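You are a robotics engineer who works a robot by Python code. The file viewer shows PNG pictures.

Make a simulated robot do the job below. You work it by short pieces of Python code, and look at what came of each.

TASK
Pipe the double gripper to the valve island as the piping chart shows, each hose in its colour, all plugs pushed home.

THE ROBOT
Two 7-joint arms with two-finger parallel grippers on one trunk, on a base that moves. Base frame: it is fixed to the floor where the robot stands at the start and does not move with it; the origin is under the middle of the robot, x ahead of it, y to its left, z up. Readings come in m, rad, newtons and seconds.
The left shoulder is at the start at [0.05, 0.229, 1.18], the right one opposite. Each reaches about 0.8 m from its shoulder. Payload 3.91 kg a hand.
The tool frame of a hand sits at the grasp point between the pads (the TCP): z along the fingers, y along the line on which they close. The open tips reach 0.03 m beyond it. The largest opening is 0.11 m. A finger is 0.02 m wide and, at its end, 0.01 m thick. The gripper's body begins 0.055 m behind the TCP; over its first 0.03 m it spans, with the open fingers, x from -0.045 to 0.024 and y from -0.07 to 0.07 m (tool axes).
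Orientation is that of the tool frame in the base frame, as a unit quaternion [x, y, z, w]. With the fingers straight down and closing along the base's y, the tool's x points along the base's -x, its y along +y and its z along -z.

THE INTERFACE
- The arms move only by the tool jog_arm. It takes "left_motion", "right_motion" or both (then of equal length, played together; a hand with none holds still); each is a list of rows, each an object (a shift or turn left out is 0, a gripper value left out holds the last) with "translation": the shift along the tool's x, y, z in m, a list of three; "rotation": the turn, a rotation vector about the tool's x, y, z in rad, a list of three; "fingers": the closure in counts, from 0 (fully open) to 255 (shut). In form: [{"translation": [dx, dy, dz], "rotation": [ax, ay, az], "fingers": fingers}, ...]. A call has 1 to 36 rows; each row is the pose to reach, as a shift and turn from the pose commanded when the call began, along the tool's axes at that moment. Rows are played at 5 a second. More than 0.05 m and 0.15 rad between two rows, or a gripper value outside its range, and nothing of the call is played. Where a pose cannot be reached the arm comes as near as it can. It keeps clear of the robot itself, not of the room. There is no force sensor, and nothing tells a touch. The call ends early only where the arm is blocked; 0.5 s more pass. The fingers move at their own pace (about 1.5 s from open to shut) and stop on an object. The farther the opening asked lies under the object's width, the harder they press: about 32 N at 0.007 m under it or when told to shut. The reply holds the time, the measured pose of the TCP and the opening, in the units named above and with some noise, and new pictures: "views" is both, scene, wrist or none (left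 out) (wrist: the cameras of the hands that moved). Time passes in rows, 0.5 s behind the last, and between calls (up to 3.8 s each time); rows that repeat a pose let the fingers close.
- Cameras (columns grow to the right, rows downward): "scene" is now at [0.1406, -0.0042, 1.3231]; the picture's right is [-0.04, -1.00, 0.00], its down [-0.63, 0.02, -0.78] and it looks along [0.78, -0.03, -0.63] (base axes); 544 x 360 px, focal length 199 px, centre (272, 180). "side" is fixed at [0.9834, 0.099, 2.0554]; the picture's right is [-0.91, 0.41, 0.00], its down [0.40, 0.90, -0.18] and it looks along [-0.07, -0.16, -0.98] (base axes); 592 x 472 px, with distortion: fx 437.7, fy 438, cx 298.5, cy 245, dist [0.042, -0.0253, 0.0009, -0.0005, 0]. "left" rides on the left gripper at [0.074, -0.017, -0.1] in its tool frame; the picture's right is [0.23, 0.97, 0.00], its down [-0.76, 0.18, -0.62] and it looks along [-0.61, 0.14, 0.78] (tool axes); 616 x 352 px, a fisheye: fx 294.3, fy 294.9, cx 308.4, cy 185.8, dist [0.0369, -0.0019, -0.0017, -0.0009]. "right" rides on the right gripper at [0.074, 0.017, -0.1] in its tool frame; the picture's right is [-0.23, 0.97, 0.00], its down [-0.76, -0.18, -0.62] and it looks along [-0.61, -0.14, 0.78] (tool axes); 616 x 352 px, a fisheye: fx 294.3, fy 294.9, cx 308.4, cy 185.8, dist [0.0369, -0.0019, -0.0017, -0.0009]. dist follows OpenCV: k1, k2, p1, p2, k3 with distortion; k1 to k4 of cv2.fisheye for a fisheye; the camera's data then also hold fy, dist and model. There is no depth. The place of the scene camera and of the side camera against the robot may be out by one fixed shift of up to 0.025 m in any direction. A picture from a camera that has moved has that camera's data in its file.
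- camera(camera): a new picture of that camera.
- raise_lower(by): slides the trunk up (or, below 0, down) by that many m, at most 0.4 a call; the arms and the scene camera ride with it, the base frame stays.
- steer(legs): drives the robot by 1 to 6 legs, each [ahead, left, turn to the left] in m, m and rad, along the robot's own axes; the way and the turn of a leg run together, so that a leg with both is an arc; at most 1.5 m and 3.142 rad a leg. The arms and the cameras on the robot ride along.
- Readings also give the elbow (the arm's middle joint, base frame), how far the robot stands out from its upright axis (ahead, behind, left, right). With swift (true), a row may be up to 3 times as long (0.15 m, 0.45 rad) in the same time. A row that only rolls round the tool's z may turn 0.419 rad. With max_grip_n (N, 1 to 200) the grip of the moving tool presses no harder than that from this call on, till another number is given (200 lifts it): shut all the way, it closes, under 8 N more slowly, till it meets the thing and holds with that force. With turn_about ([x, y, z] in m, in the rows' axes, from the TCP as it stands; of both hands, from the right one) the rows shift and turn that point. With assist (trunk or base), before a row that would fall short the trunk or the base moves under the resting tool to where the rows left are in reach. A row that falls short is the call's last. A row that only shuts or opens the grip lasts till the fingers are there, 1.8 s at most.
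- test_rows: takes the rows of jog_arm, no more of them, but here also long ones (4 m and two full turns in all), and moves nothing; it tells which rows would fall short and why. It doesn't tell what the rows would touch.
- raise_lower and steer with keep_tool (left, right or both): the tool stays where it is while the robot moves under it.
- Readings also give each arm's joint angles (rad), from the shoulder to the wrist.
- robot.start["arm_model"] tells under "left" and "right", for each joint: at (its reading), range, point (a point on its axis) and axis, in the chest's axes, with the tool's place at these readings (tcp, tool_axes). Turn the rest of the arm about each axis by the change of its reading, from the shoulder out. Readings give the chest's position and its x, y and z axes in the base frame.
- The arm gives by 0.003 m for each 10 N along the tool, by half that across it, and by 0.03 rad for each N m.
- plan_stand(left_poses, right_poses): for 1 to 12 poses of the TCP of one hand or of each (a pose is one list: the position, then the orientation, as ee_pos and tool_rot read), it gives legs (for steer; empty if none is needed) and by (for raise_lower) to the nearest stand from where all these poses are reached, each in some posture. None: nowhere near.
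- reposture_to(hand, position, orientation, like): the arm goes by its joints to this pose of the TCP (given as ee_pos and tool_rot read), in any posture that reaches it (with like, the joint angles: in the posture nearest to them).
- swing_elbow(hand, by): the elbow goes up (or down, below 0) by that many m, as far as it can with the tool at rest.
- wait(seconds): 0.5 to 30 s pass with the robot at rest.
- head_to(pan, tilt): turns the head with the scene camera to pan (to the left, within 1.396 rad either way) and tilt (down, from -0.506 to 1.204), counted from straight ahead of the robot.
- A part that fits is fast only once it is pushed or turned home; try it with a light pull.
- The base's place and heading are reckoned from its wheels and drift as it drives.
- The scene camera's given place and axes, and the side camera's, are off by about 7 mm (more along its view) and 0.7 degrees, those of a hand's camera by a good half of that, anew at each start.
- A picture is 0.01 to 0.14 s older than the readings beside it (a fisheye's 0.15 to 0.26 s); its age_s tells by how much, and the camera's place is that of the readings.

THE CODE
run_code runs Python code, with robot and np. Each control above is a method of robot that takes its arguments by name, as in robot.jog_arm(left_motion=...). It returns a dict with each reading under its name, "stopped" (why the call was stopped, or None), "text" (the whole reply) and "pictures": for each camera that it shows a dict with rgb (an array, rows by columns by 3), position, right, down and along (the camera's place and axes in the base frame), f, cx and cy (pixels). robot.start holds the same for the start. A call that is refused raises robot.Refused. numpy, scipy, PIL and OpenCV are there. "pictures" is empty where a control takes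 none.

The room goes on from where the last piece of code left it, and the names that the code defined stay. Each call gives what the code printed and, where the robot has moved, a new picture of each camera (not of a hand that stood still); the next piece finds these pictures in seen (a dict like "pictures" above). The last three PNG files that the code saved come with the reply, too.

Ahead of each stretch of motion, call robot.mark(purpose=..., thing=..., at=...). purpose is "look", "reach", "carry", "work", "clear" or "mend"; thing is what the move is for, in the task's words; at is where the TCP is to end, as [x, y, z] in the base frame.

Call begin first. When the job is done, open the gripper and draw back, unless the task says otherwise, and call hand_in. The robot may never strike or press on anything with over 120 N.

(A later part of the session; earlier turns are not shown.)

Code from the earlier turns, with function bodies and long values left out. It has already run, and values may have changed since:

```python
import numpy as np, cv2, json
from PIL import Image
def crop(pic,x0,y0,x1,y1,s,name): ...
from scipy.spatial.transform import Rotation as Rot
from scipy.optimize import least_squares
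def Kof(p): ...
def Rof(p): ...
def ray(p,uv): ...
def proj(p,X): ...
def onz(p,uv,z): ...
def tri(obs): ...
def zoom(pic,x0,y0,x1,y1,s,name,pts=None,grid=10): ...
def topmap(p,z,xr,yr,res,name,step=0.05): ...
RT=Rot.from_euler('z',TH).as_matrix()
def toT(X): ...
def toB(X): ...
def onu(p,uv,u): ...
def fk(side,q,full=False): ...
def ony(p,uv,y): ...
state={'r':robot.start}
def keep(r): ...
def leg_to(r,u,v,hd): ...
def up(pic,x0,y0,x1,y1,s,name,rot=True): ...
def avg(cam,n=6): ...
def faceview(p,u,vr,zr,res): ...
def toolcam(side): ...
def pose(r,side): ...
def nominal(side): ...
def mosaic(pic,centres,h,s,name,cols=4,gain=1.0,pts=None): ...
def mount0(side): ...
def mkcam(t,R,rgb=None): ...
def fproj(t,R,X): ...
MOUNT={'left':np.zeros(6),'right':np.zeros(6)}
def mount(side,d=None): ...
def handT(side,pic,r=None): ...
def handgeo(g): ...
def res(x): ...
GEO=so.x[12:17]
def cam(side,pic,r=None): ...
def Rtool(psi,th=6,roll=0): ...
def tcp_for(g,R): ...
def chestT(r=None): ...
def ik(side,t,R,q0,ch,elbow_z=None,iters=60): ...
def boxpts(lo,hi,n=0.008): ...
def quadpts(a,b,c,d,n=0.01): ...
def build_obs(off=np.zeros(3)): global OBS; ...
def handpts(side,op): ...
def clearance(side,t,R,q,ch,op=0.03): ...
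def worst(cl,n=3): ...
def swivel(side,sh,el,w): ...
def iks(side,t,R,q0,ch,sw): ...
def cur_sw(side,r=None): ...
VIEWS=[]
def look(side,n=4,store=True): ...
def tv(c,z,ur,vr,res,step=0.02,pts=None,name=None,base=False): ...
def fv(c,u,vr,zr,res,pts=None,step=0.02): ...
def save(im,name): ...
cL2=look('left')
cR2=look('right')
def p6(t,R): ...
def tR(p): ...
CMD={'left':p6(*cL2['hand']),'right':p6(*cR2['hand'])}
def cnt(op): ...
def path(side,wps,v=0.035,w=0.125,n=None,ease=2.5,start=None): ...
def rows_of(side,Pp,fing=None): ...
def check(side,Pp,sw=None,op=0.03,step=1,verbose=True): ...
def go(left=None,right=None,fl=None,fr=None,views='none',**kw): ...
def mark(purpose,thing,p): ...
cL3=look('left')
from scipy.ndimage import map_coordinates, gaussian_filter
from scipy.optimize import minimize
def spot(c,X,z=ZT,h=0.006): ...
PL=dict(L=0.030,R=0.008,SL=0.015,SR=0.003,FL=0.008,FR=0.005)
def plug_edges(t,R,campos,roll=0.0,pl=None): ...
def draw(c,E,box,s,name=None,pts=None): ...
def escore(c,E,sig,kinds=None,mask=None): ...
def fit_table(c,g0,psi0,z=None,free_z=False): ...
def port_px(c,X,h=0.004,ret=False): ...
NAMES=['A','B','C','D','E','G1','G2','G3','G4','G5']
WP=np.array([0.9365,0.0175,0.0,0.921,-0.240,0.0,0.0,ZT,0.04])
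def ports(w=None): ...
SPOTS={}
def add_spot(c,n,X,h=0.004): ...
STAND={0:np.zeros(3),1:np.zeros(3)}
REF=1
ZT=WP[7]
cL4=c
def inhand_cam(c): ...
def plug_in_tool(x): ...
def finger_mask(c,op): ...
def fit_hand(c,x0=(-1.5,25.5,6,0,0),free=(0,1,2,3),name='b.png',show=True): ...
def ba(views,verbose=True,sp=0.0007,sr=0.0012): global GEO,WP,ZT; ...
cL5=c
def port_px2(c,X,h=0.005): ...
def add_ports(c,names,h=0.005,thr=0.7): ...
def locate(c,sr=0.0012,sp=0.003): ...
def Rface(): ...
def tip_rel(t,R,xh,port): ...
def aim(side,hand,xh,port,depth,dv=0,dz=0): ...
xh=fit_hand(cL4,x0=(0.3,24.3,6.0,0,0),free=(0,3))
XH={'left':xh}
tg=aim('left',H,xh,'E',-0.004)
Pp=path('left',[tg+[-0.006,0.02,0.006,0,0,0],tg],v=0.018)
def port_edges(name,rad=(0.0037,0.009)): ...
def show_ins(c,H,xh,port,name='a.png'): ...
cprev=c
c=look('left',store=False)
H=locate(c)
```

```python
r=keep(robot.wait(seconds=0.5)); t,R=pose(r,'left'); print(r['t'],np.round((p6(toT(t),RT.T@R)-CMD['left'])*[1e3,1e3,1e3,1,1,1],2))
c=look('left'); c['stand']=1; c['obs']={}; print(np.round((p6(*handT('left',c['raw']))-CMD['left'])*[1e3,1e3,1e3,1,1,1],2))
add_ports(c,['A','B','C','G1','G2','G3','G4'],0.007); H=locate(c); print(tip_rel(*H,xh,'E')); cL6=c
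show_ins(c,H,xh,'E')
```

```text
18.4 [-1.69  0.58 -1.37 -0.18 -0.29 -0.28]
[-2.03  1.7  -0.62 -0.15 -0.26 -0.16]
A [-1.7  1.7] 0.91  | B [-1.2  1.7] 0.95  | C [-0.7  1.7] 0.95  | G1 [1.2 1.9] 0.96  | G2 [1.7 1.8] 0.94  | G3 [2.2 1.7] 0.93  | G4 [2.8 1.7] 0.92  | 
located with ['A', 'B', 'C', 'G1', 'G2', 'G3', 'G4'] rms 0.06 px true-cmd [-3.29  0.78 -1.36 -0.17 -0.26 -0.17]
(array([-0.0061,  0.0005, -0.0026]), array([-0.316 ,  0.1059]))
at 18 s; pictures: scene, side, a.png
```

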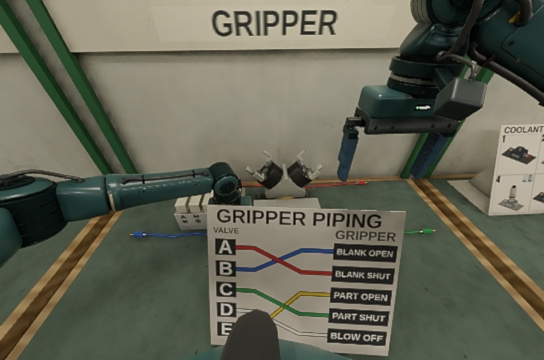

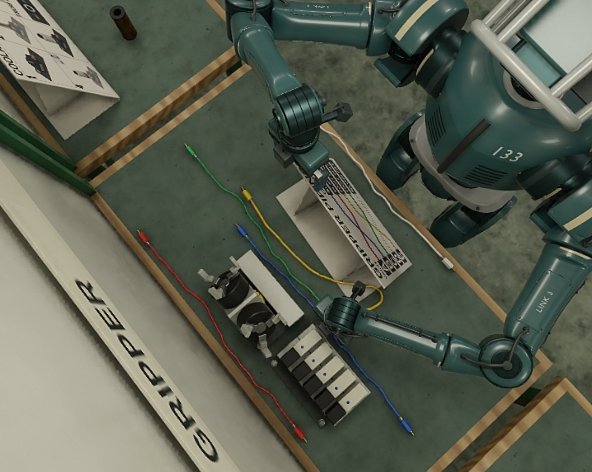

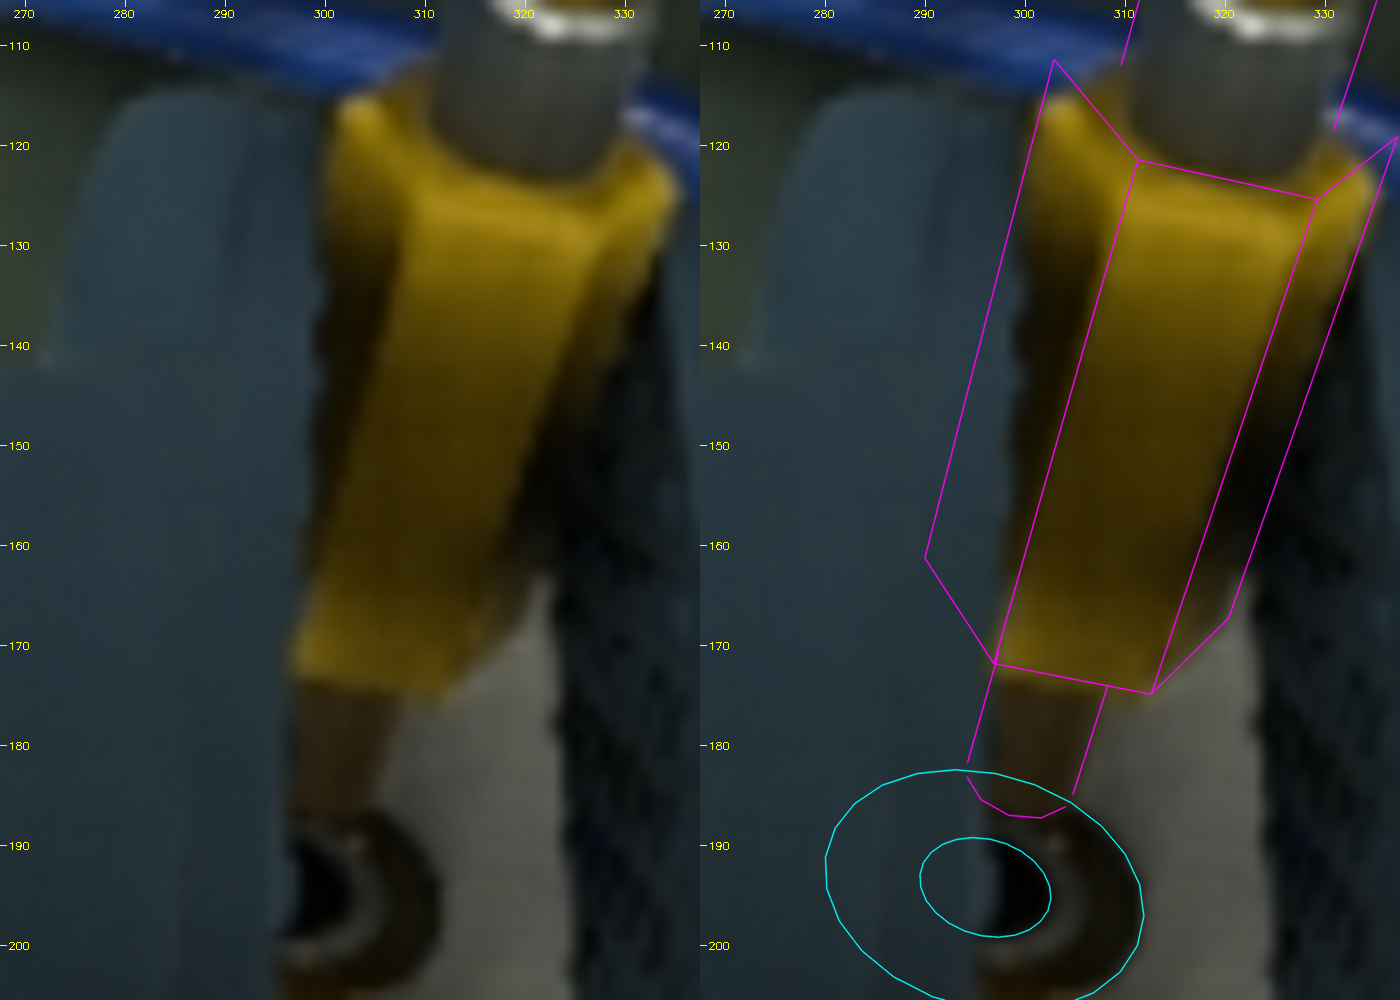

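```python
import inspect
cL3['sp']=0.004; cL5['sp']=0.004
def ba(views,verbose=True,sp=0.0008,sr=0.0012):
    global WP,GEO,ZT
    sn=sorted(SPOTS); st=[k for k in STAND if k!=REF]; nv=len(views)
    x0=np.r_[MOUNT['left'],MOUNT['right'],GEO,WP,np.array([SPOTS[n] for n in sn]).ravel(),np.array([STAND[k] for k in st]).ravel(),np.zeros(6*nv)]
    o1=26;o2=o1+2*len(sn);o3=o2+3*len(st)
    def hpose(x,i):
        c=views[i]; t,R=c['hand']; d=x[o3+6*i:o3+6*i+6]; t=t+d[:3]; R=Rot.from_rotvec(d[3:]).as_matrix()@R
        if c['stand']!=REF:
            s=x[o2+3*st.index(c['stand']):][:3]; Q=Rot.from_euler('z',s[2]).as_matrix(); o=np.array([0.4,-0.24,0]); t=Q@(t-o)+o+[s[0],s[1],0]; R=Q@R
        return t,R
    def campose(x,i):
        t,R=hpose(x,i); c=views[i]
        tm,Rm=mount(c['side'],x[0:6] if c['side']=='left' else x[6:12]); return t+R@tm,R@Rm
    def f(x,parts=False):
        out=[res(x[:17])]; w=x[17:26]; Pn=ports(w); D_={n:Pn[i] for i,n in enumerate(NAMES)}
        D_.update({n:np.r_[x[o1+2*i:o1+2*i+2],w[7]] for i,n in enumerate(sn)}); pr=[]
        for i,c in enumerate(views):
            if c['obs']:
                t,R=campose(x,i); e=fproj(t,R,[D_[n] for n in c['obs']])-np.array(list(c['obs'].values())); out.append(e.ravel()/0.25); pr.append(e)
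            d=x[o3+6*i:o3+6*i+6]; out+=[d[:3]/c.get('sp',sp),d[3:]/(sr*(3 if 'sp' in c else 1))]
            if c.get('touch'):
                t,R=hpose(x,i); out.append([((t+R@[0.01,0,0.03])[2]-w[7])/0.0005])
        out.append([w[5]/0.0003,w[6]/0.0002,(w[8]-0.04)/0.0001]); out.append(x[o2:o3]/0.01)
        return pr if parts else np.concatenate(out)
    so=least_squares(f,x0,loss='soft_l1',x_scale=1e-3); x=so.x; sd=np.sqrt(np.diag(np.linalg.pinv(so.jac.T@so.jac)))
    MOUNT['left']=x[:6];MOUNT['right']=x[6:12];GEO=x[12:17];WP=x[17:26];ZT=WP[7]
    for i,n in enumerate(sn): SPOTS[n]=x[o1+2*i:o1+2*i+2]
    for i,k in enumerate(st): STAND[k]=x[o2+3*i:o2+3*i+3]
    for i,c in enumerate(views):
        t,R=campose(x,i); c['position']=t; c['right'],c['down'],c['along']=R.T; c['dh']=x[o3+6*i:o3+6*i+6]; c['hand2']=hpose(x,i)
    if verbose:
        print('mount',x[:6],x[6:12],'\nWP',WP,'pitch %.5f'%WP[8],'\n sd',sd[17:26],'cost',round(so.cost,1))
        for c,e in list(zip([c for c in views if c['obs']],f(x,True)))[-7:]: print(c['side'],len(e),'rms %.2f'%np.sqrt((e**2).mean()),np.round(c['dh']*1e3,1))
ba(VIEWS)
xh=fit_hand(cL4,x0=(0.3,24.3,6.0,0,0),free=(0,3),show=False); print(fit_hand(cL4,free=(0,1,2),show=False))
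H=locate(cL6); print(tip_rel(*H,xh,'E'))
```

```text
mount [-0.0036 -0.0007  0.0014  0.0032 -0.004  -0.0065] [-0.0054 -0.0001  0.0071 -0.0034 -0.0013 -0.0012] 
WP [ 0.9384  0.0169  0.0089  0.9205 -0.24   -0.     -0.      0.879   0.04  ] pitch 0.04001 
 sd [0.0007 0.0006 0.0016 0.0008 0.0004 0.0002 0.0002 0.001  0.0001] cost 22.0
right 5 rms 0.10 [ 0.  -0.2 -0.7 -0.5  0.3  0.1]
left 16 rms 0.10 [-0.1  0.8 -0.  -0.4 -0.   0.8]
right 9 rms 0.08 [ 0.6  0.3 -0.5 -0.3 -0.2 -0.4]
left 4 rms 0.07 [-0.2 -1.   2.6 -0.4  3.  -6.6]
left 2 rms 0.14 [ 0.2 -0.4 -0.2  0.2 -0.5  0.1]
left 7 rms 0.08 [ 0.7 -0.4  3.3 -1.4 -0.2 -0.2]
left 7 rms 0.04 [-0.9 -0.4  0.4 -0.1 -0.  -0.1]
in hand [ 1.46 24.3   6.    0.01  0.  ] score 79.8 tip [-27.38   0.01  27.33]
in hand [ 0.25 24.95  7.12  0.    0.  ] score 80.8 tip [-28.53   0.    28.55]
[ 0.2463 24.9532  7.1152  0.      0.    ]
located with ['A', 'B', 'C', 'G1', 'G2', 'G3', 'G4'] rms 0.04 px true-cmd [-2.73  0.74 -0.58 -0.15 -0.26 -0.16]
(array([-0.006 ,  0.0005, -0.0027]), array([-0.3057,  0.1062]))
at 18 s; pictures: none, as the robot has not moved
```

```python
xh=np.array([0.95,24.5,6.25,0,0]); XH['left']=xh
def feed(side,H,xh,port,depths,dv=0,dz=0): return np.array([aim(side,H,xh,port,d,dv,dz) for d in depths])
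def relook(side,port,xh,name='a.png',store=False):
    c=look(side,n=3,store=store); c['stand']=REF; c['obs']={}; i=NAMES.index(port)
    Pn=ports(); names=[n for k,n in enumerate(NAMES) if k!=i and n not in DONE and abs(Pn[k,1]-Pn[i,1])<0.21]
    add_ports(c,names,0.005,0.8); H=locate(c); d,a=tip_rel(*H,xh,port); print('tip rel. to',port,'(depth,left,up) mm',np.round(d*1e3,2),'deg',np.round(a,2))
    if name: show_ins(c,H,xh,port,name)
    return c,H
DONE=set()
Pp=feed('left',H,xh,'E',[-0.0055,-0.004,-0.002,0.0,0.002,0.0035,0.0035,0.0035])
mark('work','yellow plug into valve port E',aim('left',H,xh,'E',0.014))
r=go(left=Pp)
c,H2=relook('left','E',xh)
```

```text
left t 20.1 cmd [ 0.9181 -0.1441  0.9202  0.6601  6.5083  0.1644] err mm/deg [-1.4  1.4  1.2 -0.  -0.6 -0. ] open 0.0146 sw 89 elb [0.726 0.092 1.214]
chest z 1.2859
A [-0.4  0.6] 0.90  | B [-0.2  0.5] 0.93  | C [0.1 0.6] 0.94  | D [0.4 0.6] 0.48 X | G1 [1.4 0.4] 0.95  | G2 [1.7 0.4] 0.95  | G3 [2.1 0.3] 0.93  | G4 [2.5 0.2] 0.91  | 
located with ['A', 'B', 'C', 'G1', 'G2', 'G3', 'G4'] rms 0.06 px true-cmd [-2.09  0.41  1.14 -0.07 -0.38  0.03]
tip rel. to E (depth,left,up) mm [ 4.13 -0.29  1.66] deg [ 0.08 -0.13]
at 20 s; pictures: scene, left, side, a.png
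```

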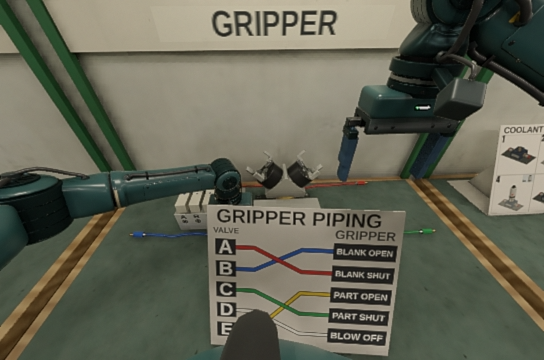

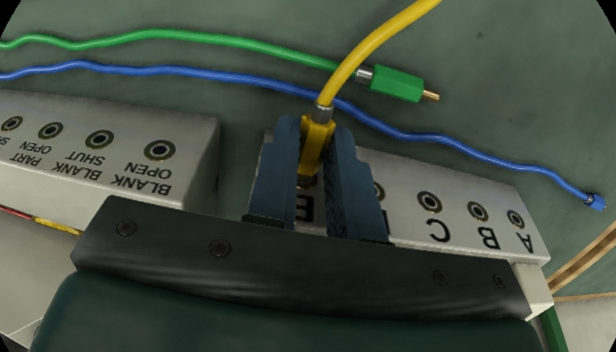

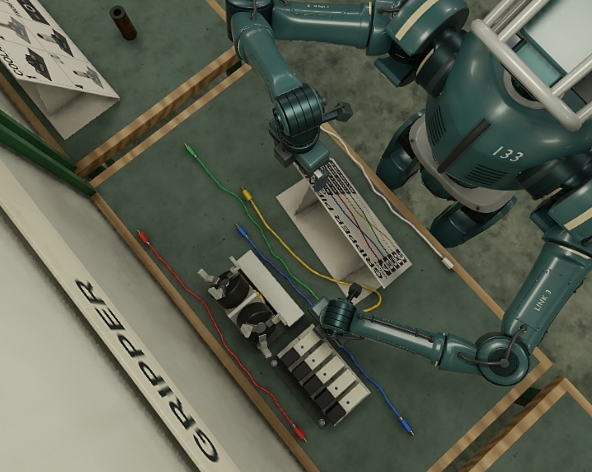

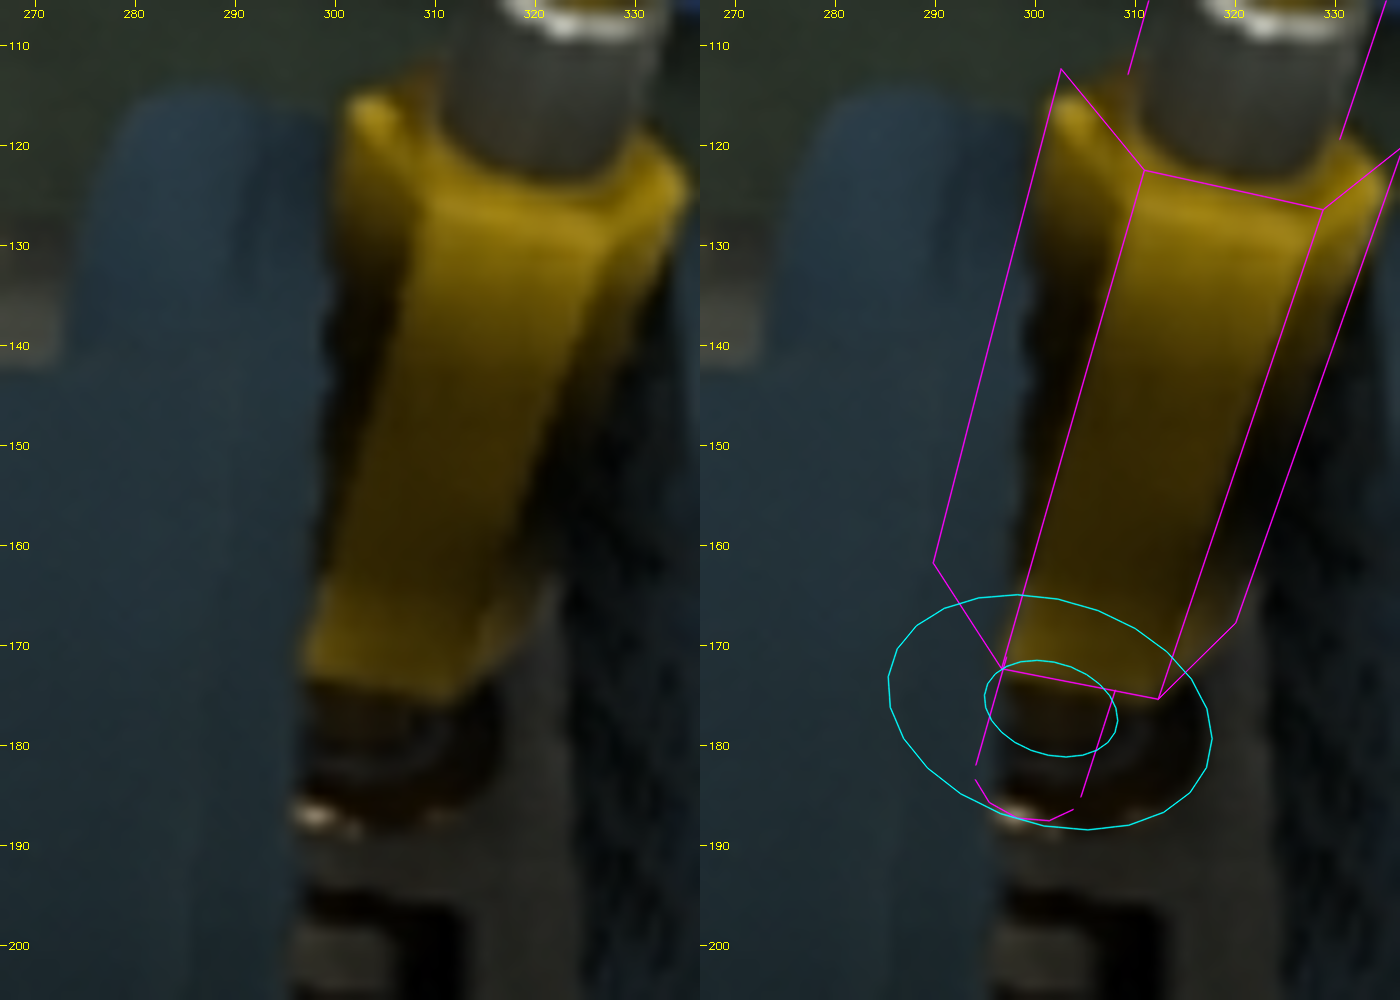

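```python
Pp=feed('left',H,xh,'E',[0.006,0.009,0.012,0.0145,0.016,0.017,0.017,0.017],dz=0.0)  if False else None
base=CMD['left'].copy(); ax=Rface()[:,0]
def along(base,ds,dz=0,dv=0): return np.array([base+np.r_[Rface()@[d,dv,dz],0,0,0] for d in ds])
Pp=along(base,[0.003,0.006,0.009,0.011,0.0125,0.0135,0.0135,0.0135],dz=0.001,dv=-0.0002)
r=go(left=Pp)
c,H3=relook('left','E',xh)
```

```text
left t 21.8 cmd [ 0.9316 -0.1442  0.9212  0.6601  6.5083  0.1644] err mm/deg [-7.6  0.9 -0.9 -0.1 -1.1  0.3] open 0.0146 sw 89 elb [0.726 0.086 1.213]
chest z 1.2855
A [-0.6 -0.4] 0.88  | B [-0.4 -0.3] 0.93  | C [-0.2 -0.3] 0.95  | D [ 0.1 -0.2] 0.72 X | G1 [0.5 0.2] 0.95  | G2 [0.6 0.2] 0.95  | G3 [0.8 0.2] 0.92  | G4 [0.8 0.3] 0.80 X | 
located with ['A', 'B', 'C', 'G1', 'G2', 'G3'] rms 0.06 px true-cmd [-7.71  0.69  0.47 -0.1  -1.11  0.18]
tip rel. to E (depth,left,up) mm [12.02 -0.18  1.64] deg [ 0.06 -0.85]
at 22 s; pictures: scene, left, side, a.png
```

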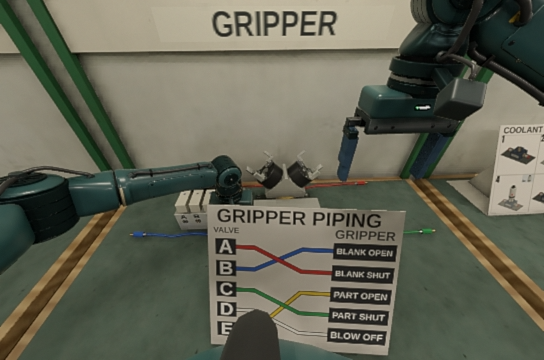

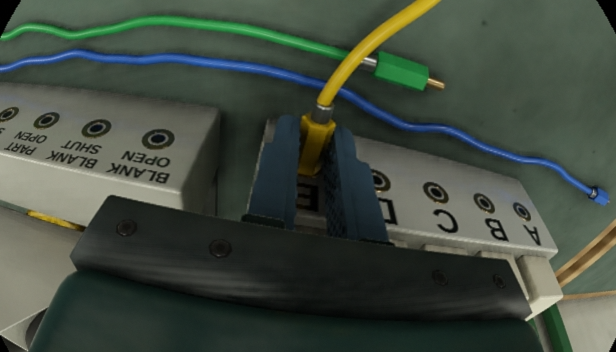

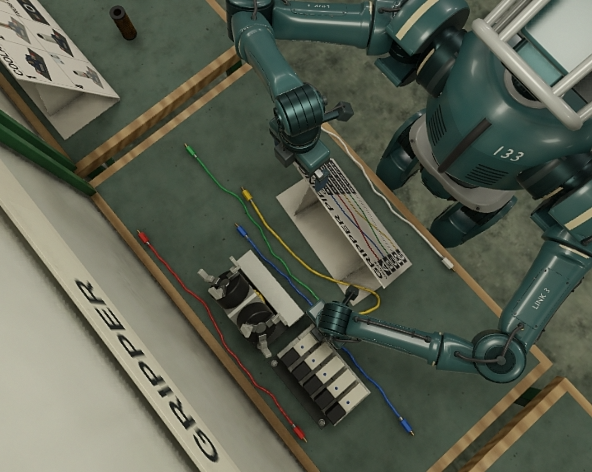

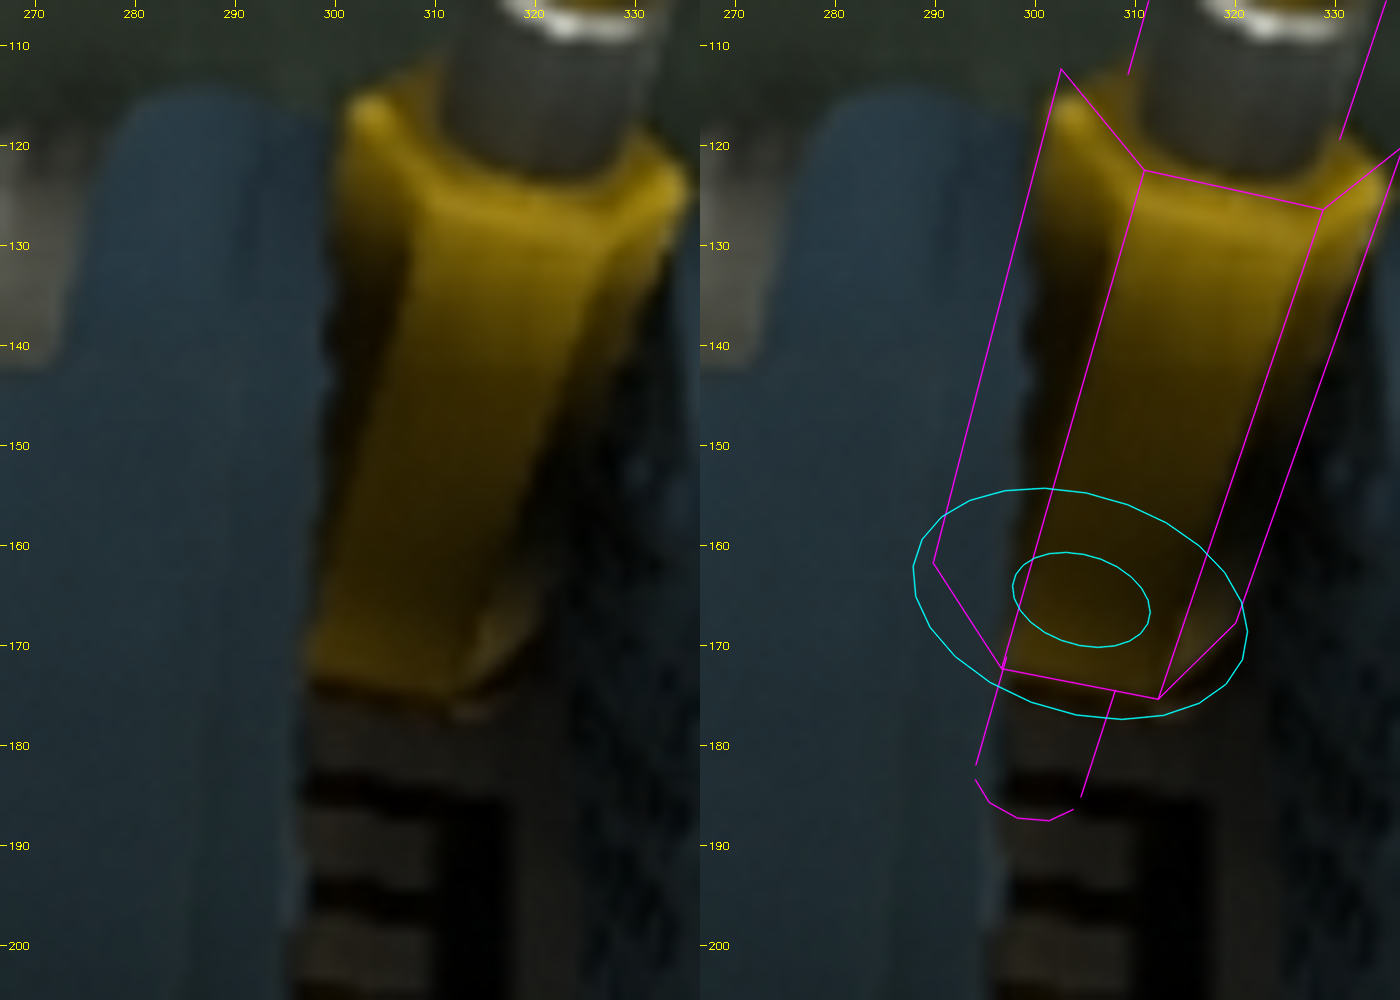

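```python
base=CMD['left'].copy()
Pp=along(base,[-0.003,-0.006,-0.0075,-0.0075,-0.0075],dz=0.0005)
r=go(left=Pp)
c,H4=relook('left','E',xh)
```

```text
left t 22.9 cmd [ 0.9241 -0.1442  0.9217  0.6601  6.5083  0.1644] err mm/deg [ 0.   0.8 -1.6  0.  -0.2  0.2] open 0.0146 sw 89 elb [0.726 0.09  1.214]
chest z 1.2854
A [ 0.4 -0.9] 0.88  | B [ 0.4 -1. ] 0.93  | C [ 0.4 -0.9] 0.95  | D [ 0.5 -1. ] 0.73 X | G1 [ 0.6 -0.6] 0.96  | G2 [ 0.7 -0.6] 0.95  | G3 [ 0.8 -0.6] 0.93  | G4 [ 0.8 -0.6] 0.80 X | 
located with ['A', 'B', 'C', 'G1', 'G2', 'G3'] rms 0.03 px true-cmd [-0.21  0.6  -0.39  0.09 -0.23  0.12]
tip rel. to E (depth,left,up) mm [12.02 -0.24  1.7 ] deg [0.24 0.03]
at 23 s; pictures: scene, side, a.png
```

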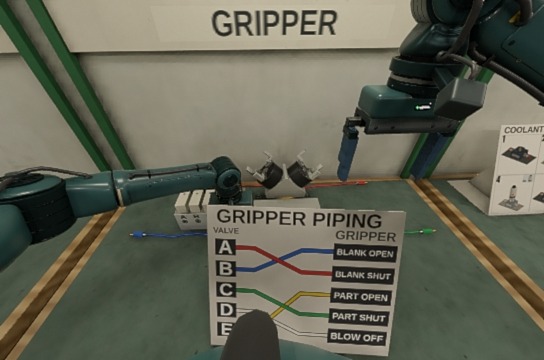

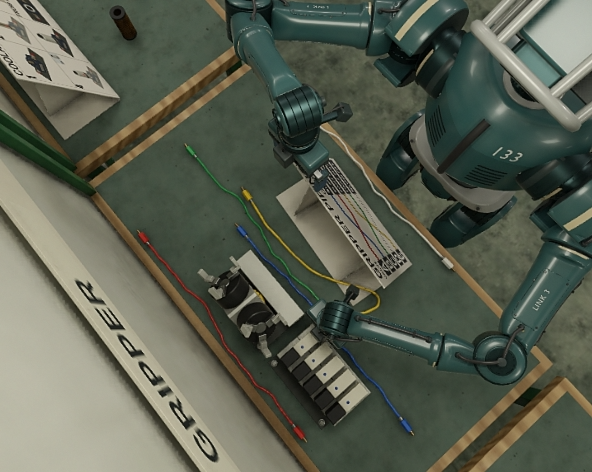

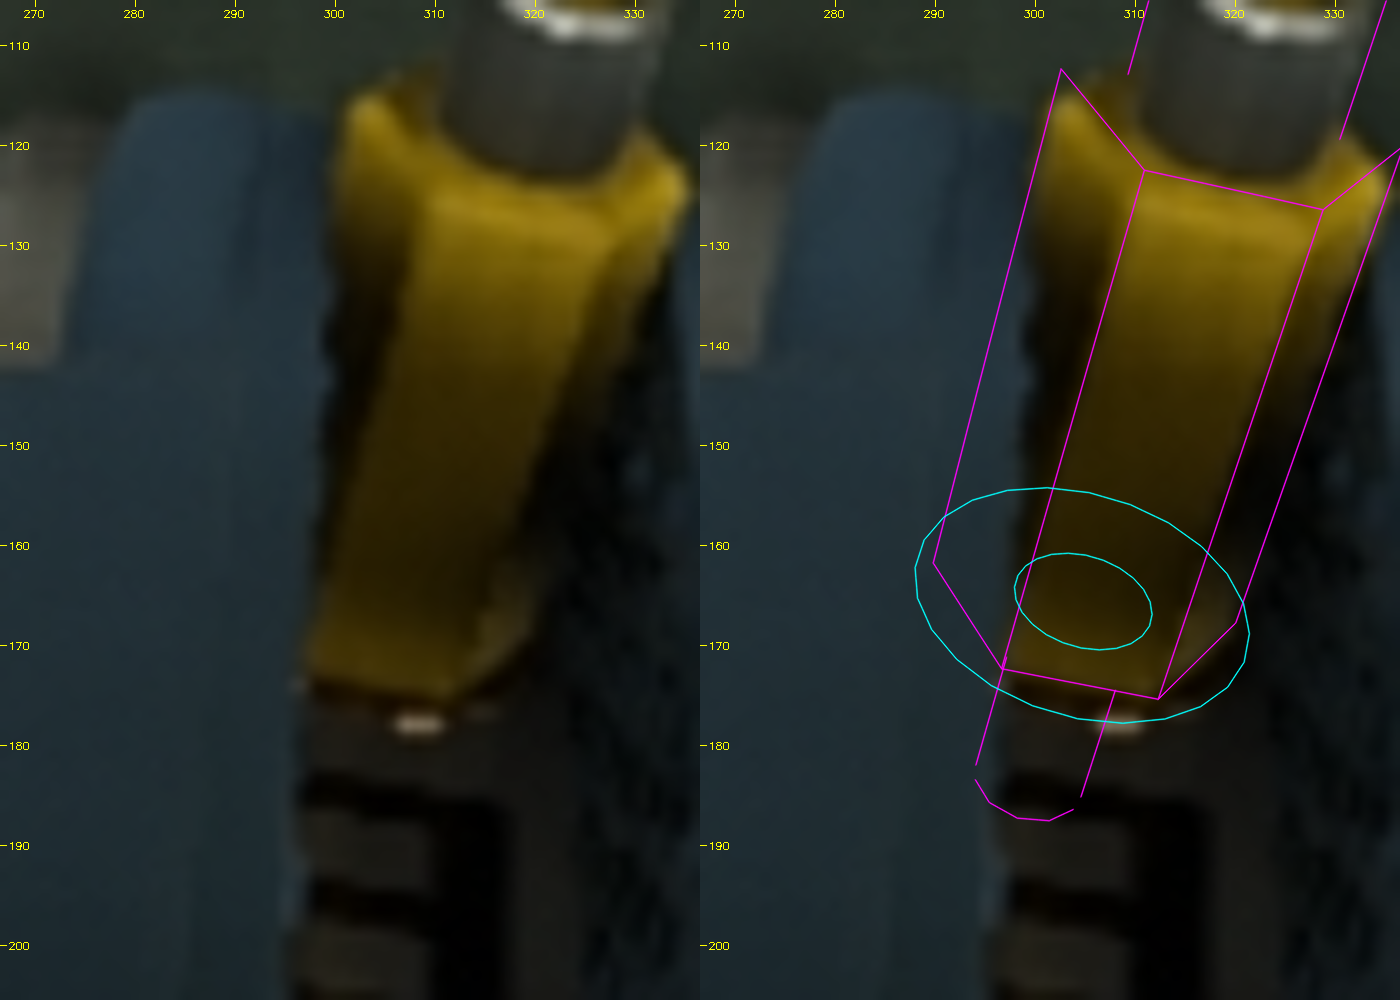

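```python
DONE.add('E'); HOME_L=dict(c=c,H=H4,xh=xh.copy())
qL=inhand_cam(cL2);qR=inhand_cam(cR2)
zoom(cL2,60,170,160,290,5,'a.png');zoom(cR2,60,240,160,340,5,'b.png')
print(tri([(qL,(108,195)),(qR,(101,268))]),tri([(qL,(505,259)),(qR,(523,206))]))
print(tri([(qL,(71,255)),(qR,(72,325))]),tri([(qL,(532,312)),(qR,(566,275))]))
tG,psG,EG,sc=fit_table(cL5,(0.886,-0.103),90); print(tG,psG)
tG,psG,EG,sc=fit_table(c,(0.886,-0.103),90); print(tG,psG,c['position'])
print(fit_table(cR2,(0.925,-0.475),-90)[:2],fit_table(cL2,(0.925,-0.475),-90)[:2])
save(np.hstack([tv(c,0.886,(0.8,0.95),(-0.2,-0.02),0.0003),tv(c,0.915,(0.8,0.95),(-0.2,-0.02),0.0003)]),'c.png')
PR=path('right',[(0.87,-0.47,1.19,-45,3),(0.905,-0.485,1.08,-85,6),(0.922,-0.476,0.96,-90,6)])
for sw in (115,100,85,65): check('right',PR,sw=sw,op=0.06,step=2)
```

```text
(array([ 0.0209, -0.0556, -0.0527]), [array([ 0.2, -1.3]), array([0.2, 1.1])]) (array([ 0.0214,  0.0551, -0.0533]), [array([0. , 0.1]), array([-0. , -0.1])])
(array([ 0.0233, -0.0531, -0.0728]), [array([ 0.1, -0.5]), array([0. , 0.4])]) (array([ 0.0232,  0.0534, -0.0731]), [array([0. , 0.1]), array([-0. , -0.1])])
[ 0.8883 -0.1035  0.8859] 88.78846965563244
[ 0.8883 -0.1038  0.8859] 89.02667180906795 [ 0.8405 -0.1631  1.0368]
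(array([ 0.9276, -0.4739,  0.8859]), np.float64(-89.81119945870464)) (array([ 0.9259, -0.4726,  0.8859]), np.float64(-85.03088603441806))
right rows 19 sw 115 ikerr 0.0003 body-gripper 0.021, cam-gripper 0.027, wrist-gripper 0.031, fore-chart 0.033 q [ 1.01  0.61 -1.04  1.43 -2.13  1.74 -0.9 ]
right rows 19 sw 100 ikerr 0.0000 body-gripper 0.021, cam-gripper 0.027, wrist-gripper 0.031, j6-gripper 0.040 q [ 1.2   0.67 -1.35  1.43 -1.93  1.58 -0.83]
right rows 19 sw 85 ikerr 0.0000 body-gripper 0.021, cam-gripper 0.027, wrist-gripper 0.031, j6-gripper 0.040 q [ 1.42  0.68 -1.69  1.43 -1.74  1.42 -0.78]
right rows 19 sw 65 ikerr 0.0000 body-gripper 0.021, cam-gripper 0.027, wrist-gripper 0.031, j6-gripper 0.040 q [ 1.68  0.6  -2.12  1.43 -1.48  1.18 -0.77]
at 23 s; pictures: a.png, b.png, c.png
```

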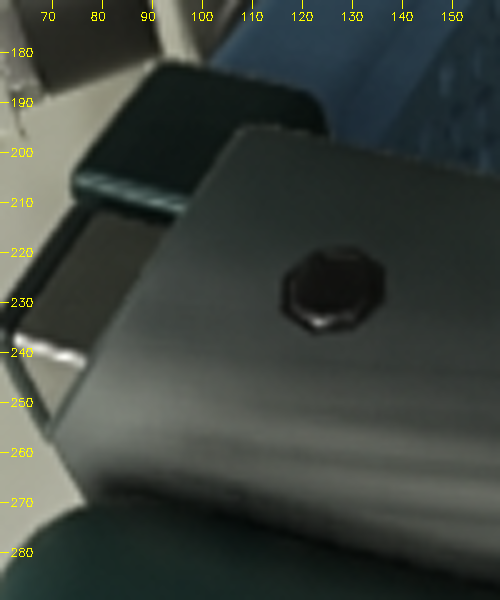

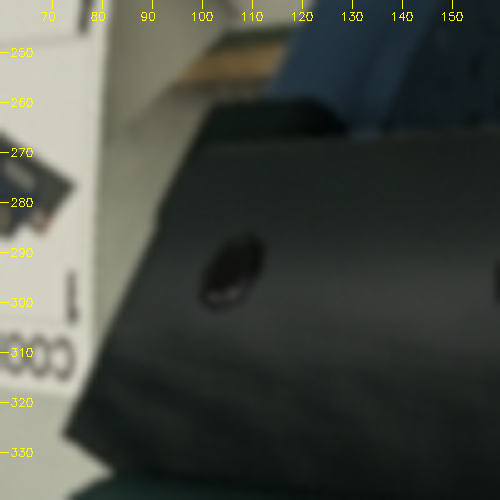

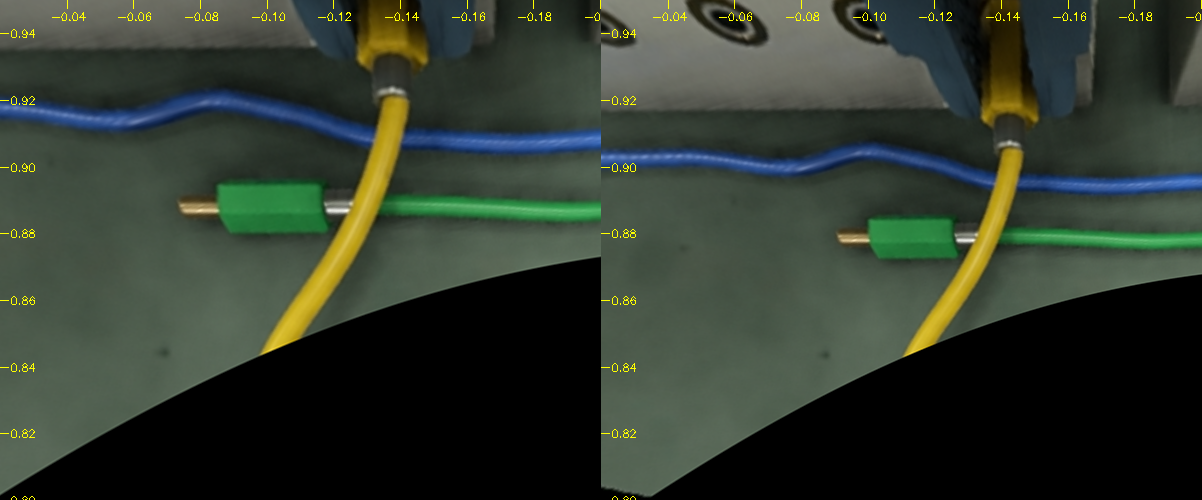

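```python
def tail(Pp,k=2):
    "slow the last step down so that the picture at the end is a settled one"
    Pp=np.array(Pp); a=Pp[-2];b=Pp[-1]
    return np.vstack([Pp[:-1],a+(b-a)*0.8]+[b]*k)
b=CMD['left'].copy()
mark('clear','yellow plug in valve port E',b+[0,0,0.04,0,0,0])
r=go(left=[b+[0.001,0,0,0,0,0]],fl=cnt(0.030))
offL=np.array([-0.001,0.0005,0.0,0,0,0])
wl=[b+[-0.003,0,0.03,0,0,0],(0.897,-0.125,0.975,30,6,-1),(0.884,-0.098,0.965,75,6,-3),np.array([0.884,-0.099,0.935,89,6,-3])-offL]
PR=tail(path('right',[(0.87,-0.47,1.19,-45,3),(0.905,-0.485,1.08,-85,6),(0.925,-0.474,0.945,-90,6)]),1)
PLf=tail(path('left',wl,n=len(PR)-1),1)
check('left',PLf,op=0.03,step=2); print(len(PR),len(PLf))
print(robot.test_rows(left_motion=rows_of('left',PLf),right_motion=rows_of('right',PR))['text'])
mark('reach','green hose valve-end plug and blue hose gripper-end plug',PLf[-1])
r=go(left=PLf,right=PR,fr=cnt(0.030))
cl=look('left');cr=look('right')
for c in (cl,cr): c['stand']=1;c['obs']={}
tG,psG,EG,sc=fit_table(cl,(0.8883,-0.1035),89); print(tG,psG)
tB,psB,EB,sc=fit_table(cr,(0.9276,-0.4739),-90); print(tB,psB)
save(np.hstack([draw(cl,EG,(200,20,380,200),4),draw(cr,EB,(220,20,400,200),4)]),'a.png')
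```

```text
left t 23.7 cmd [ 0.9251 -0.1442  0.9217  0.6601  6.5083  0.1644] err mm/deg [-1.   0.1 -0.1  0.  -0.2  0.2] open 0.0307 sw 89 elb [0.729 0.086 1.213]
chest z 1.2854
left rows 20 sw 89 ikerr 0.0000 fing-valve 0.004, body-valve 0.021, fing-gripper 0.027, j6-chart 0.028 q [ 1.33  0.5  -1.67  1.55  1.27 -1.42  2.64]
20 20
every row is in reach
left t 29.0 cmd [ 0.885  -0.0995  0.935  89.      6.     -3.    ] err mm/deg [ 0.7 -0.2  0.4 -0.1 -0.2 -0.2] open 0.0307 sw 94 elb [0.707 0.127 1.203]
right t 29.0 cmd [  0.925  -0.474   0.945 -90.      6.      0.   ] err mm/deg [ 2.3 -0.3 -0.1 -0.1  0.4 -0.3] open 0.0306 sw 85 elb [ 0.703 -0.636  1.236]
chest z 1.2854
[ 0.8879 -0.1033  0.8859] 89.2681344433881
[ 0.9271 -0.4746  0.8859] -89.23946390132404
at 29 s; pictures: scene, right, left, side, a.png
```

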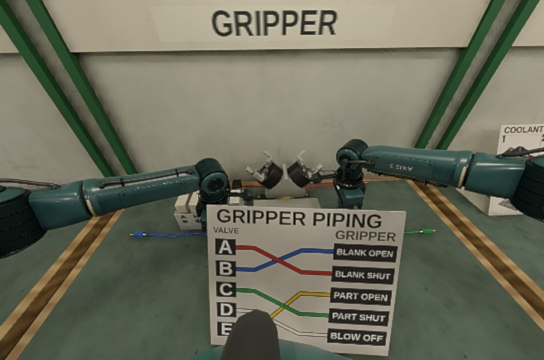

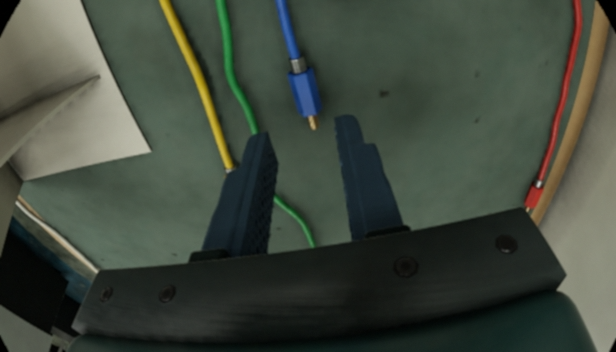

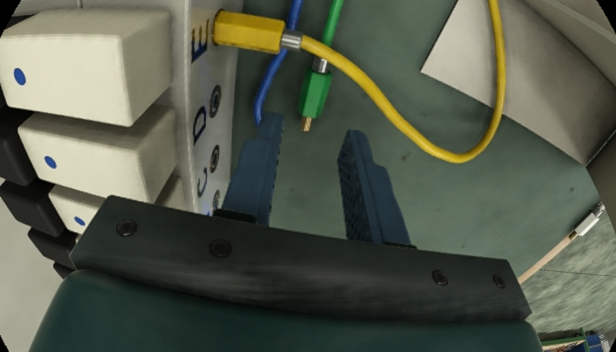

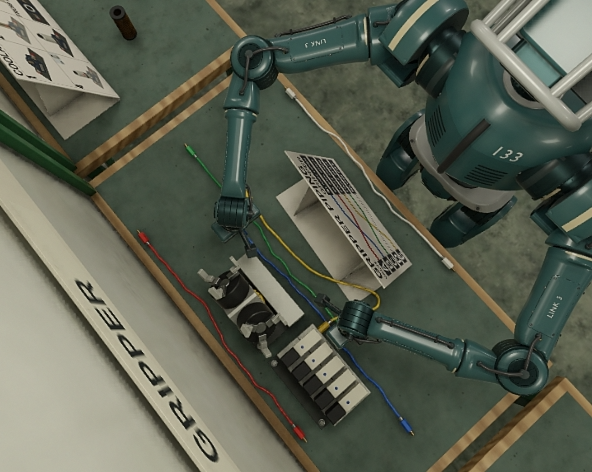

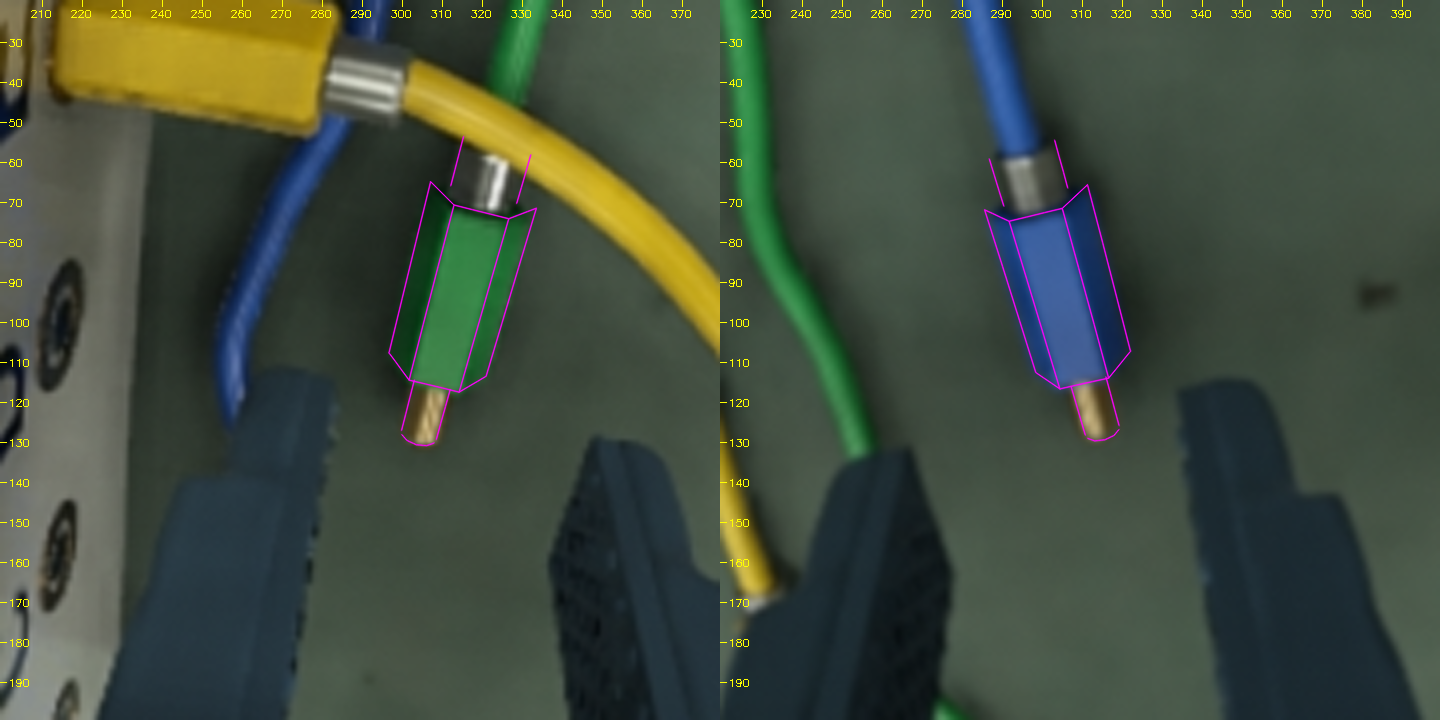

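```python
cL7=cl; cR7=cr
add_ports(cL7,['C','D'],0.004,0.6)
print(); add_spot(cR7,'s5',SPOTS['s5']); print()
ba(VIEWS)
PE=ports()[4]
def seated(c,port,x0=(0,0,0,0),free=(0,1,2)):
    p=ports()[NAMES.index(port)]; x0=np.array(x0,float); free=list(free)
    def mk(y):
        x=x0.copy(); x[free]+=y; return p+Rface()@np.array([-0.015+x[0]*1e-3,x[1]*1e-3,x[2]*1e-3]),Rface(),np.radians(x[3]*5)
    def E_(y): t,R,ro=mk(y); return [e for e in plug_edges(t,R,c['position'],ro) if e[2] not in('stem','tip')]
    y=np.zeros(len(free))
    for sig,st in((2.0,1.),(1.2,.6),(0.7,0.3)):
        y=minimize(lambda y:-escore(c,E_(y),sig),y,method='Nelder-Mead',options=dict(initial_simplex=np.vstack([y,y+st*np.eye(len(y))]),xatol=0.02,fatol=0.005)).x
    return y,E_(y)
y,E=seated(cL7,'E',free=(0,1)); print(y)
save(np.hstack([draw(cL7,[],(195,0,310,70),6),draw(cL7,E+port_edges('E'),(195,0,310,70),6)]),'a.png')
ch=chestT(); print(cL7['hand2'][0],p6(*cL7['hand2'])-CMD['left'],p6(*cR7['hand2'])-CMD['right'])
print(fit_table(cL7,(0.8883,-0.1035),89)[:2],fit_table(cR7,(0.9276,-0.4739),-90)[:2])
# yellow hose in 3D from two views
save(np.hstack([tv(cL7,z,(0.76,0.95),(-0.17,-0.02),0.00033,0.01) for z in (0.90,0.915)]+[tv(HOME_L['c'],0.915,(0.76,0.95),(-0.17,-0.02),0.00033,0.01)]),'b.png')
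```

```text
C [ 2.4 -1.6] 0.80  | D [ 1.9 -1.8] 0.82  | 

s5 [ 0.9774 -0.4917] 13.8 | 
mount [-0.0036 -0.0006  0.0013  0.0033 -0.0032 -0.006 ] [-0.0055 -0.0001  0.007  -0.0037 -0.0004 -0.0012] 
WP [ 0.938   0.0169  0.0083  0.9206 -0.2399  0.     -0.      0.8792  0.04  ] pitch 0.04000 
 sd [0.0005 0.0006 0.0014 0.0007 0.0004 0.0002 0.0002 0.0009 0.0001] cost 22.8
right 9 rms 0.08 [ 0.5  0.3 -0.5 -0.1 -0.1 -0.6]
left 4 rms 0.07 [-0.4 -0.8  2.7 -0.4  3.4 -6.6]
left 2 rms 0.14 [-0.1 -0.3 -0.1  0.2 -0.5  0.1]
left 7 rms 0.08 [ 0.3 -0.3  3.5 -1.3 -0.1 -0.3]
left 7 rms 0.04 [-1.3 -0.3  0.5 -0.1 -0.  -0.2]
left 2 rms 0.04 [ 0.2 -0.5 -0.2 -0.1  0.   0. ]
right 1 rms 0.02 [ 0.3  0.2 -0.1  0.  -0.1  0. ]
[-0.1999  0.6069]
[ 0.8838 -0.102   0.9602] [ 0.0003  0.     -0.0001 -0.1361 -0.173  -0.1458] [ 0.0018  0.     -0.0001 -0.178   0.2419 -0.1889]
(array([ 0.8881, -0.1041,  0.8861]), np.float64(89.17337245894318)) (array([ 0.9275, -0.4742,  0.8861]), np.float64(-89.37510465167865))
at 29 s; pictures: a.png, b.png
```

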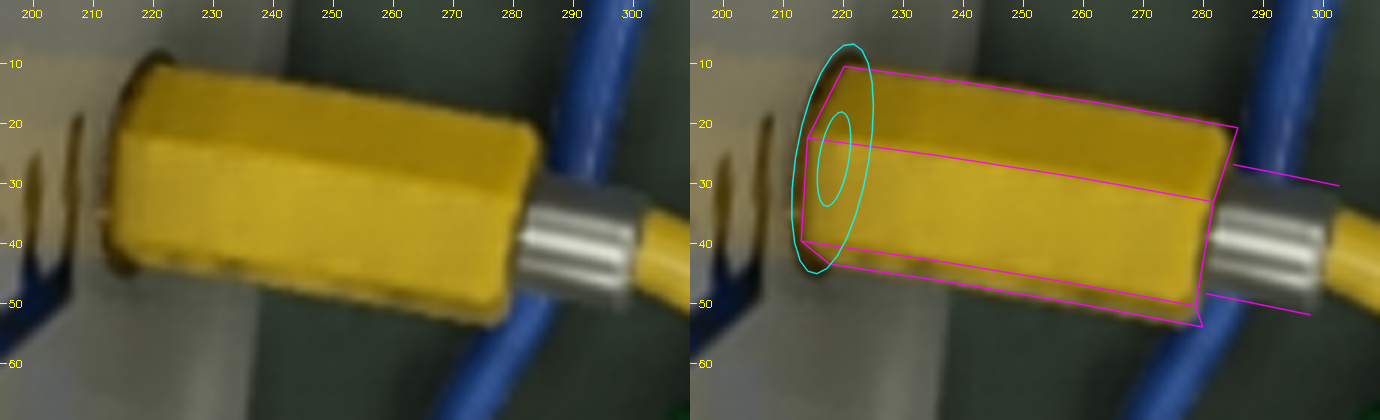

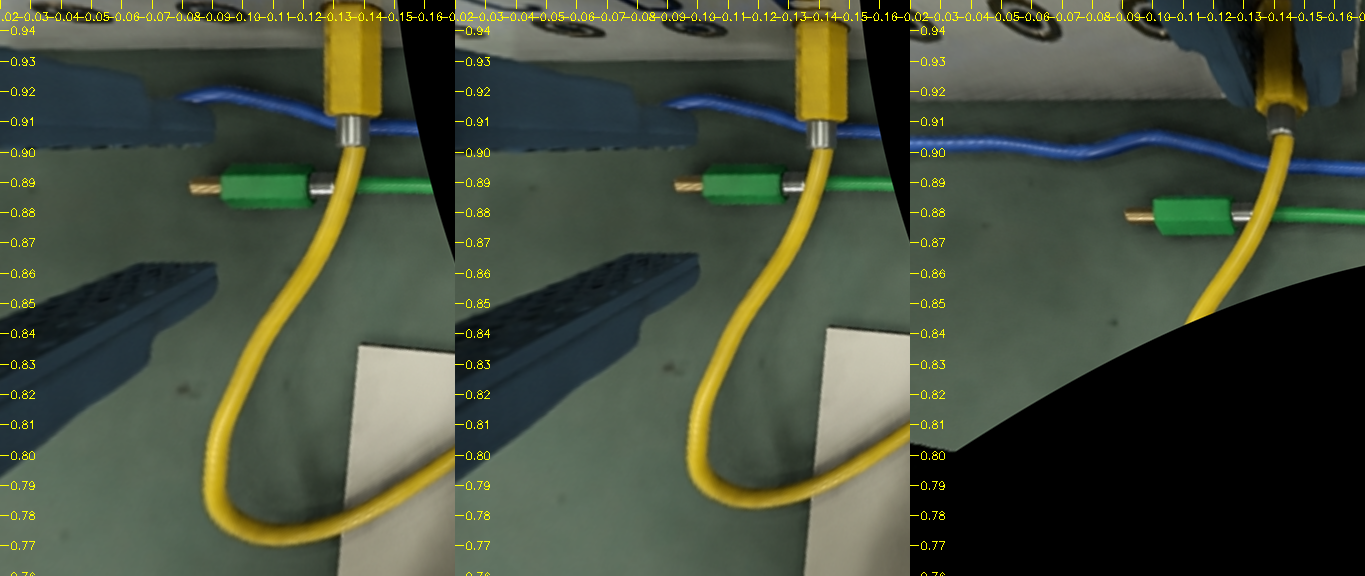

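```python
offL=p6(*cL7['hand2'])-CMD['left']; offR=p6(*cR7['hand2'])-CMD['right']
gL=np.array([0.8848,-0.1045,0.8855,89.2,6,-3])-offL
gR=np.array([0.9275,-0.4737,0.8855,-89.4,6,0])-offR
PLf=path('left',[gL+[0,0.004,0.018,0,0,0],gL],n=6); PR=path('right',[gR],n=6)
check('left',PLf,op=0.03,step=2); check('right',PR,op=0.03,step=2)
mark('reach','green hose valve-end plug and blue hose gripper-end plug',gL)
r=go(left=list(PLf)+[gL],right=list(PR)+[gR],fl=[cnt(0.03)]*6+[255],fr=[cnt(0.03)]*6+[255])
cl=look('left',store=False);cr=look('right',store=False)
a=fit_hand(cl,x0=(0,26,6,0,0),free=(0,3),name='a.png'); fit_hand(cl,x0=(0,26,6,0,0),free=(0,1,2),show=False)
b=fit_hand(cr,x0=(0,26,6,0,0),free=(0,3),name='b.png'); fit_hand(cr,x0=(0,26,6,0,0),free=(0,1,2),show=False)
print(p6(*cl['hand']),p6(*cr['hand']))
save(np.hstack([np.array(Image.open('a.png')),np.array(Image.open('b.png'))]),'a.png'); import os; os.remove('b.png')
```

```text
left rows 6 sw 94 ikerr 0.0000 body-valve 0.007, fing-valve 0.027, wrist-valve 0.028, j6-chart 0.028 q [ 1.2   0.46 -1.62  1.45  1.15 -1.39  2.62]
right rows 6 sw 85 ikerr 0.0000 j6-gripper 0.012, body-gripper 0.018, cam-gripper 0.023, wrist-gripper 0.025 q [ 1.27  0.61 -1.7   1.29 -1.81  1.29 -0.83]
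left t 31.2 cmd [ 0.8845 -0.1045  0.8856 89.3361  6.173  -2.8542] err mm/deg [-1.5  0.8 -0.5 -0.1  0.   0.2] open 0.0147 sw 94 elb [0.709 0.114 1.179]
right t 31.2 cmd [  0.9257  -0.4737   0.8856 -89.222    5.7581   0.1889] err mm/deg [-1.9  0.6  0.1  0.3 -0.2 -0.2] open 0.0148 sw 83 elb [ 0.703 -0.626  1.209]
chest z 1.2852
in hand [-0.43 26.    6.    0.05  0.  ] score 66.2 tip [-29.27   0.05  29.03]
in hand [-0.58 26.35  6.94  0.    0.  ] score 66.5 tip [-29.37   0.    29.86]
in hand [-1.46 26.    6.   -0.56  0.  ] score 70.1 tip [-30.3   -0.56  29.03]
in hand [-0.15 23.84  6.5   0.    0.  ] score 68.4 tip [-28.97   0.    27.12]
[ 0.8824 -0.1037  0.886  89.3058  6.0365 -2.7083] [  0.924   -0.4728   0.8856 -89.1763   5.5971   0.0609]
at 31 s; pictures: scene, right, left, side, a.png
```

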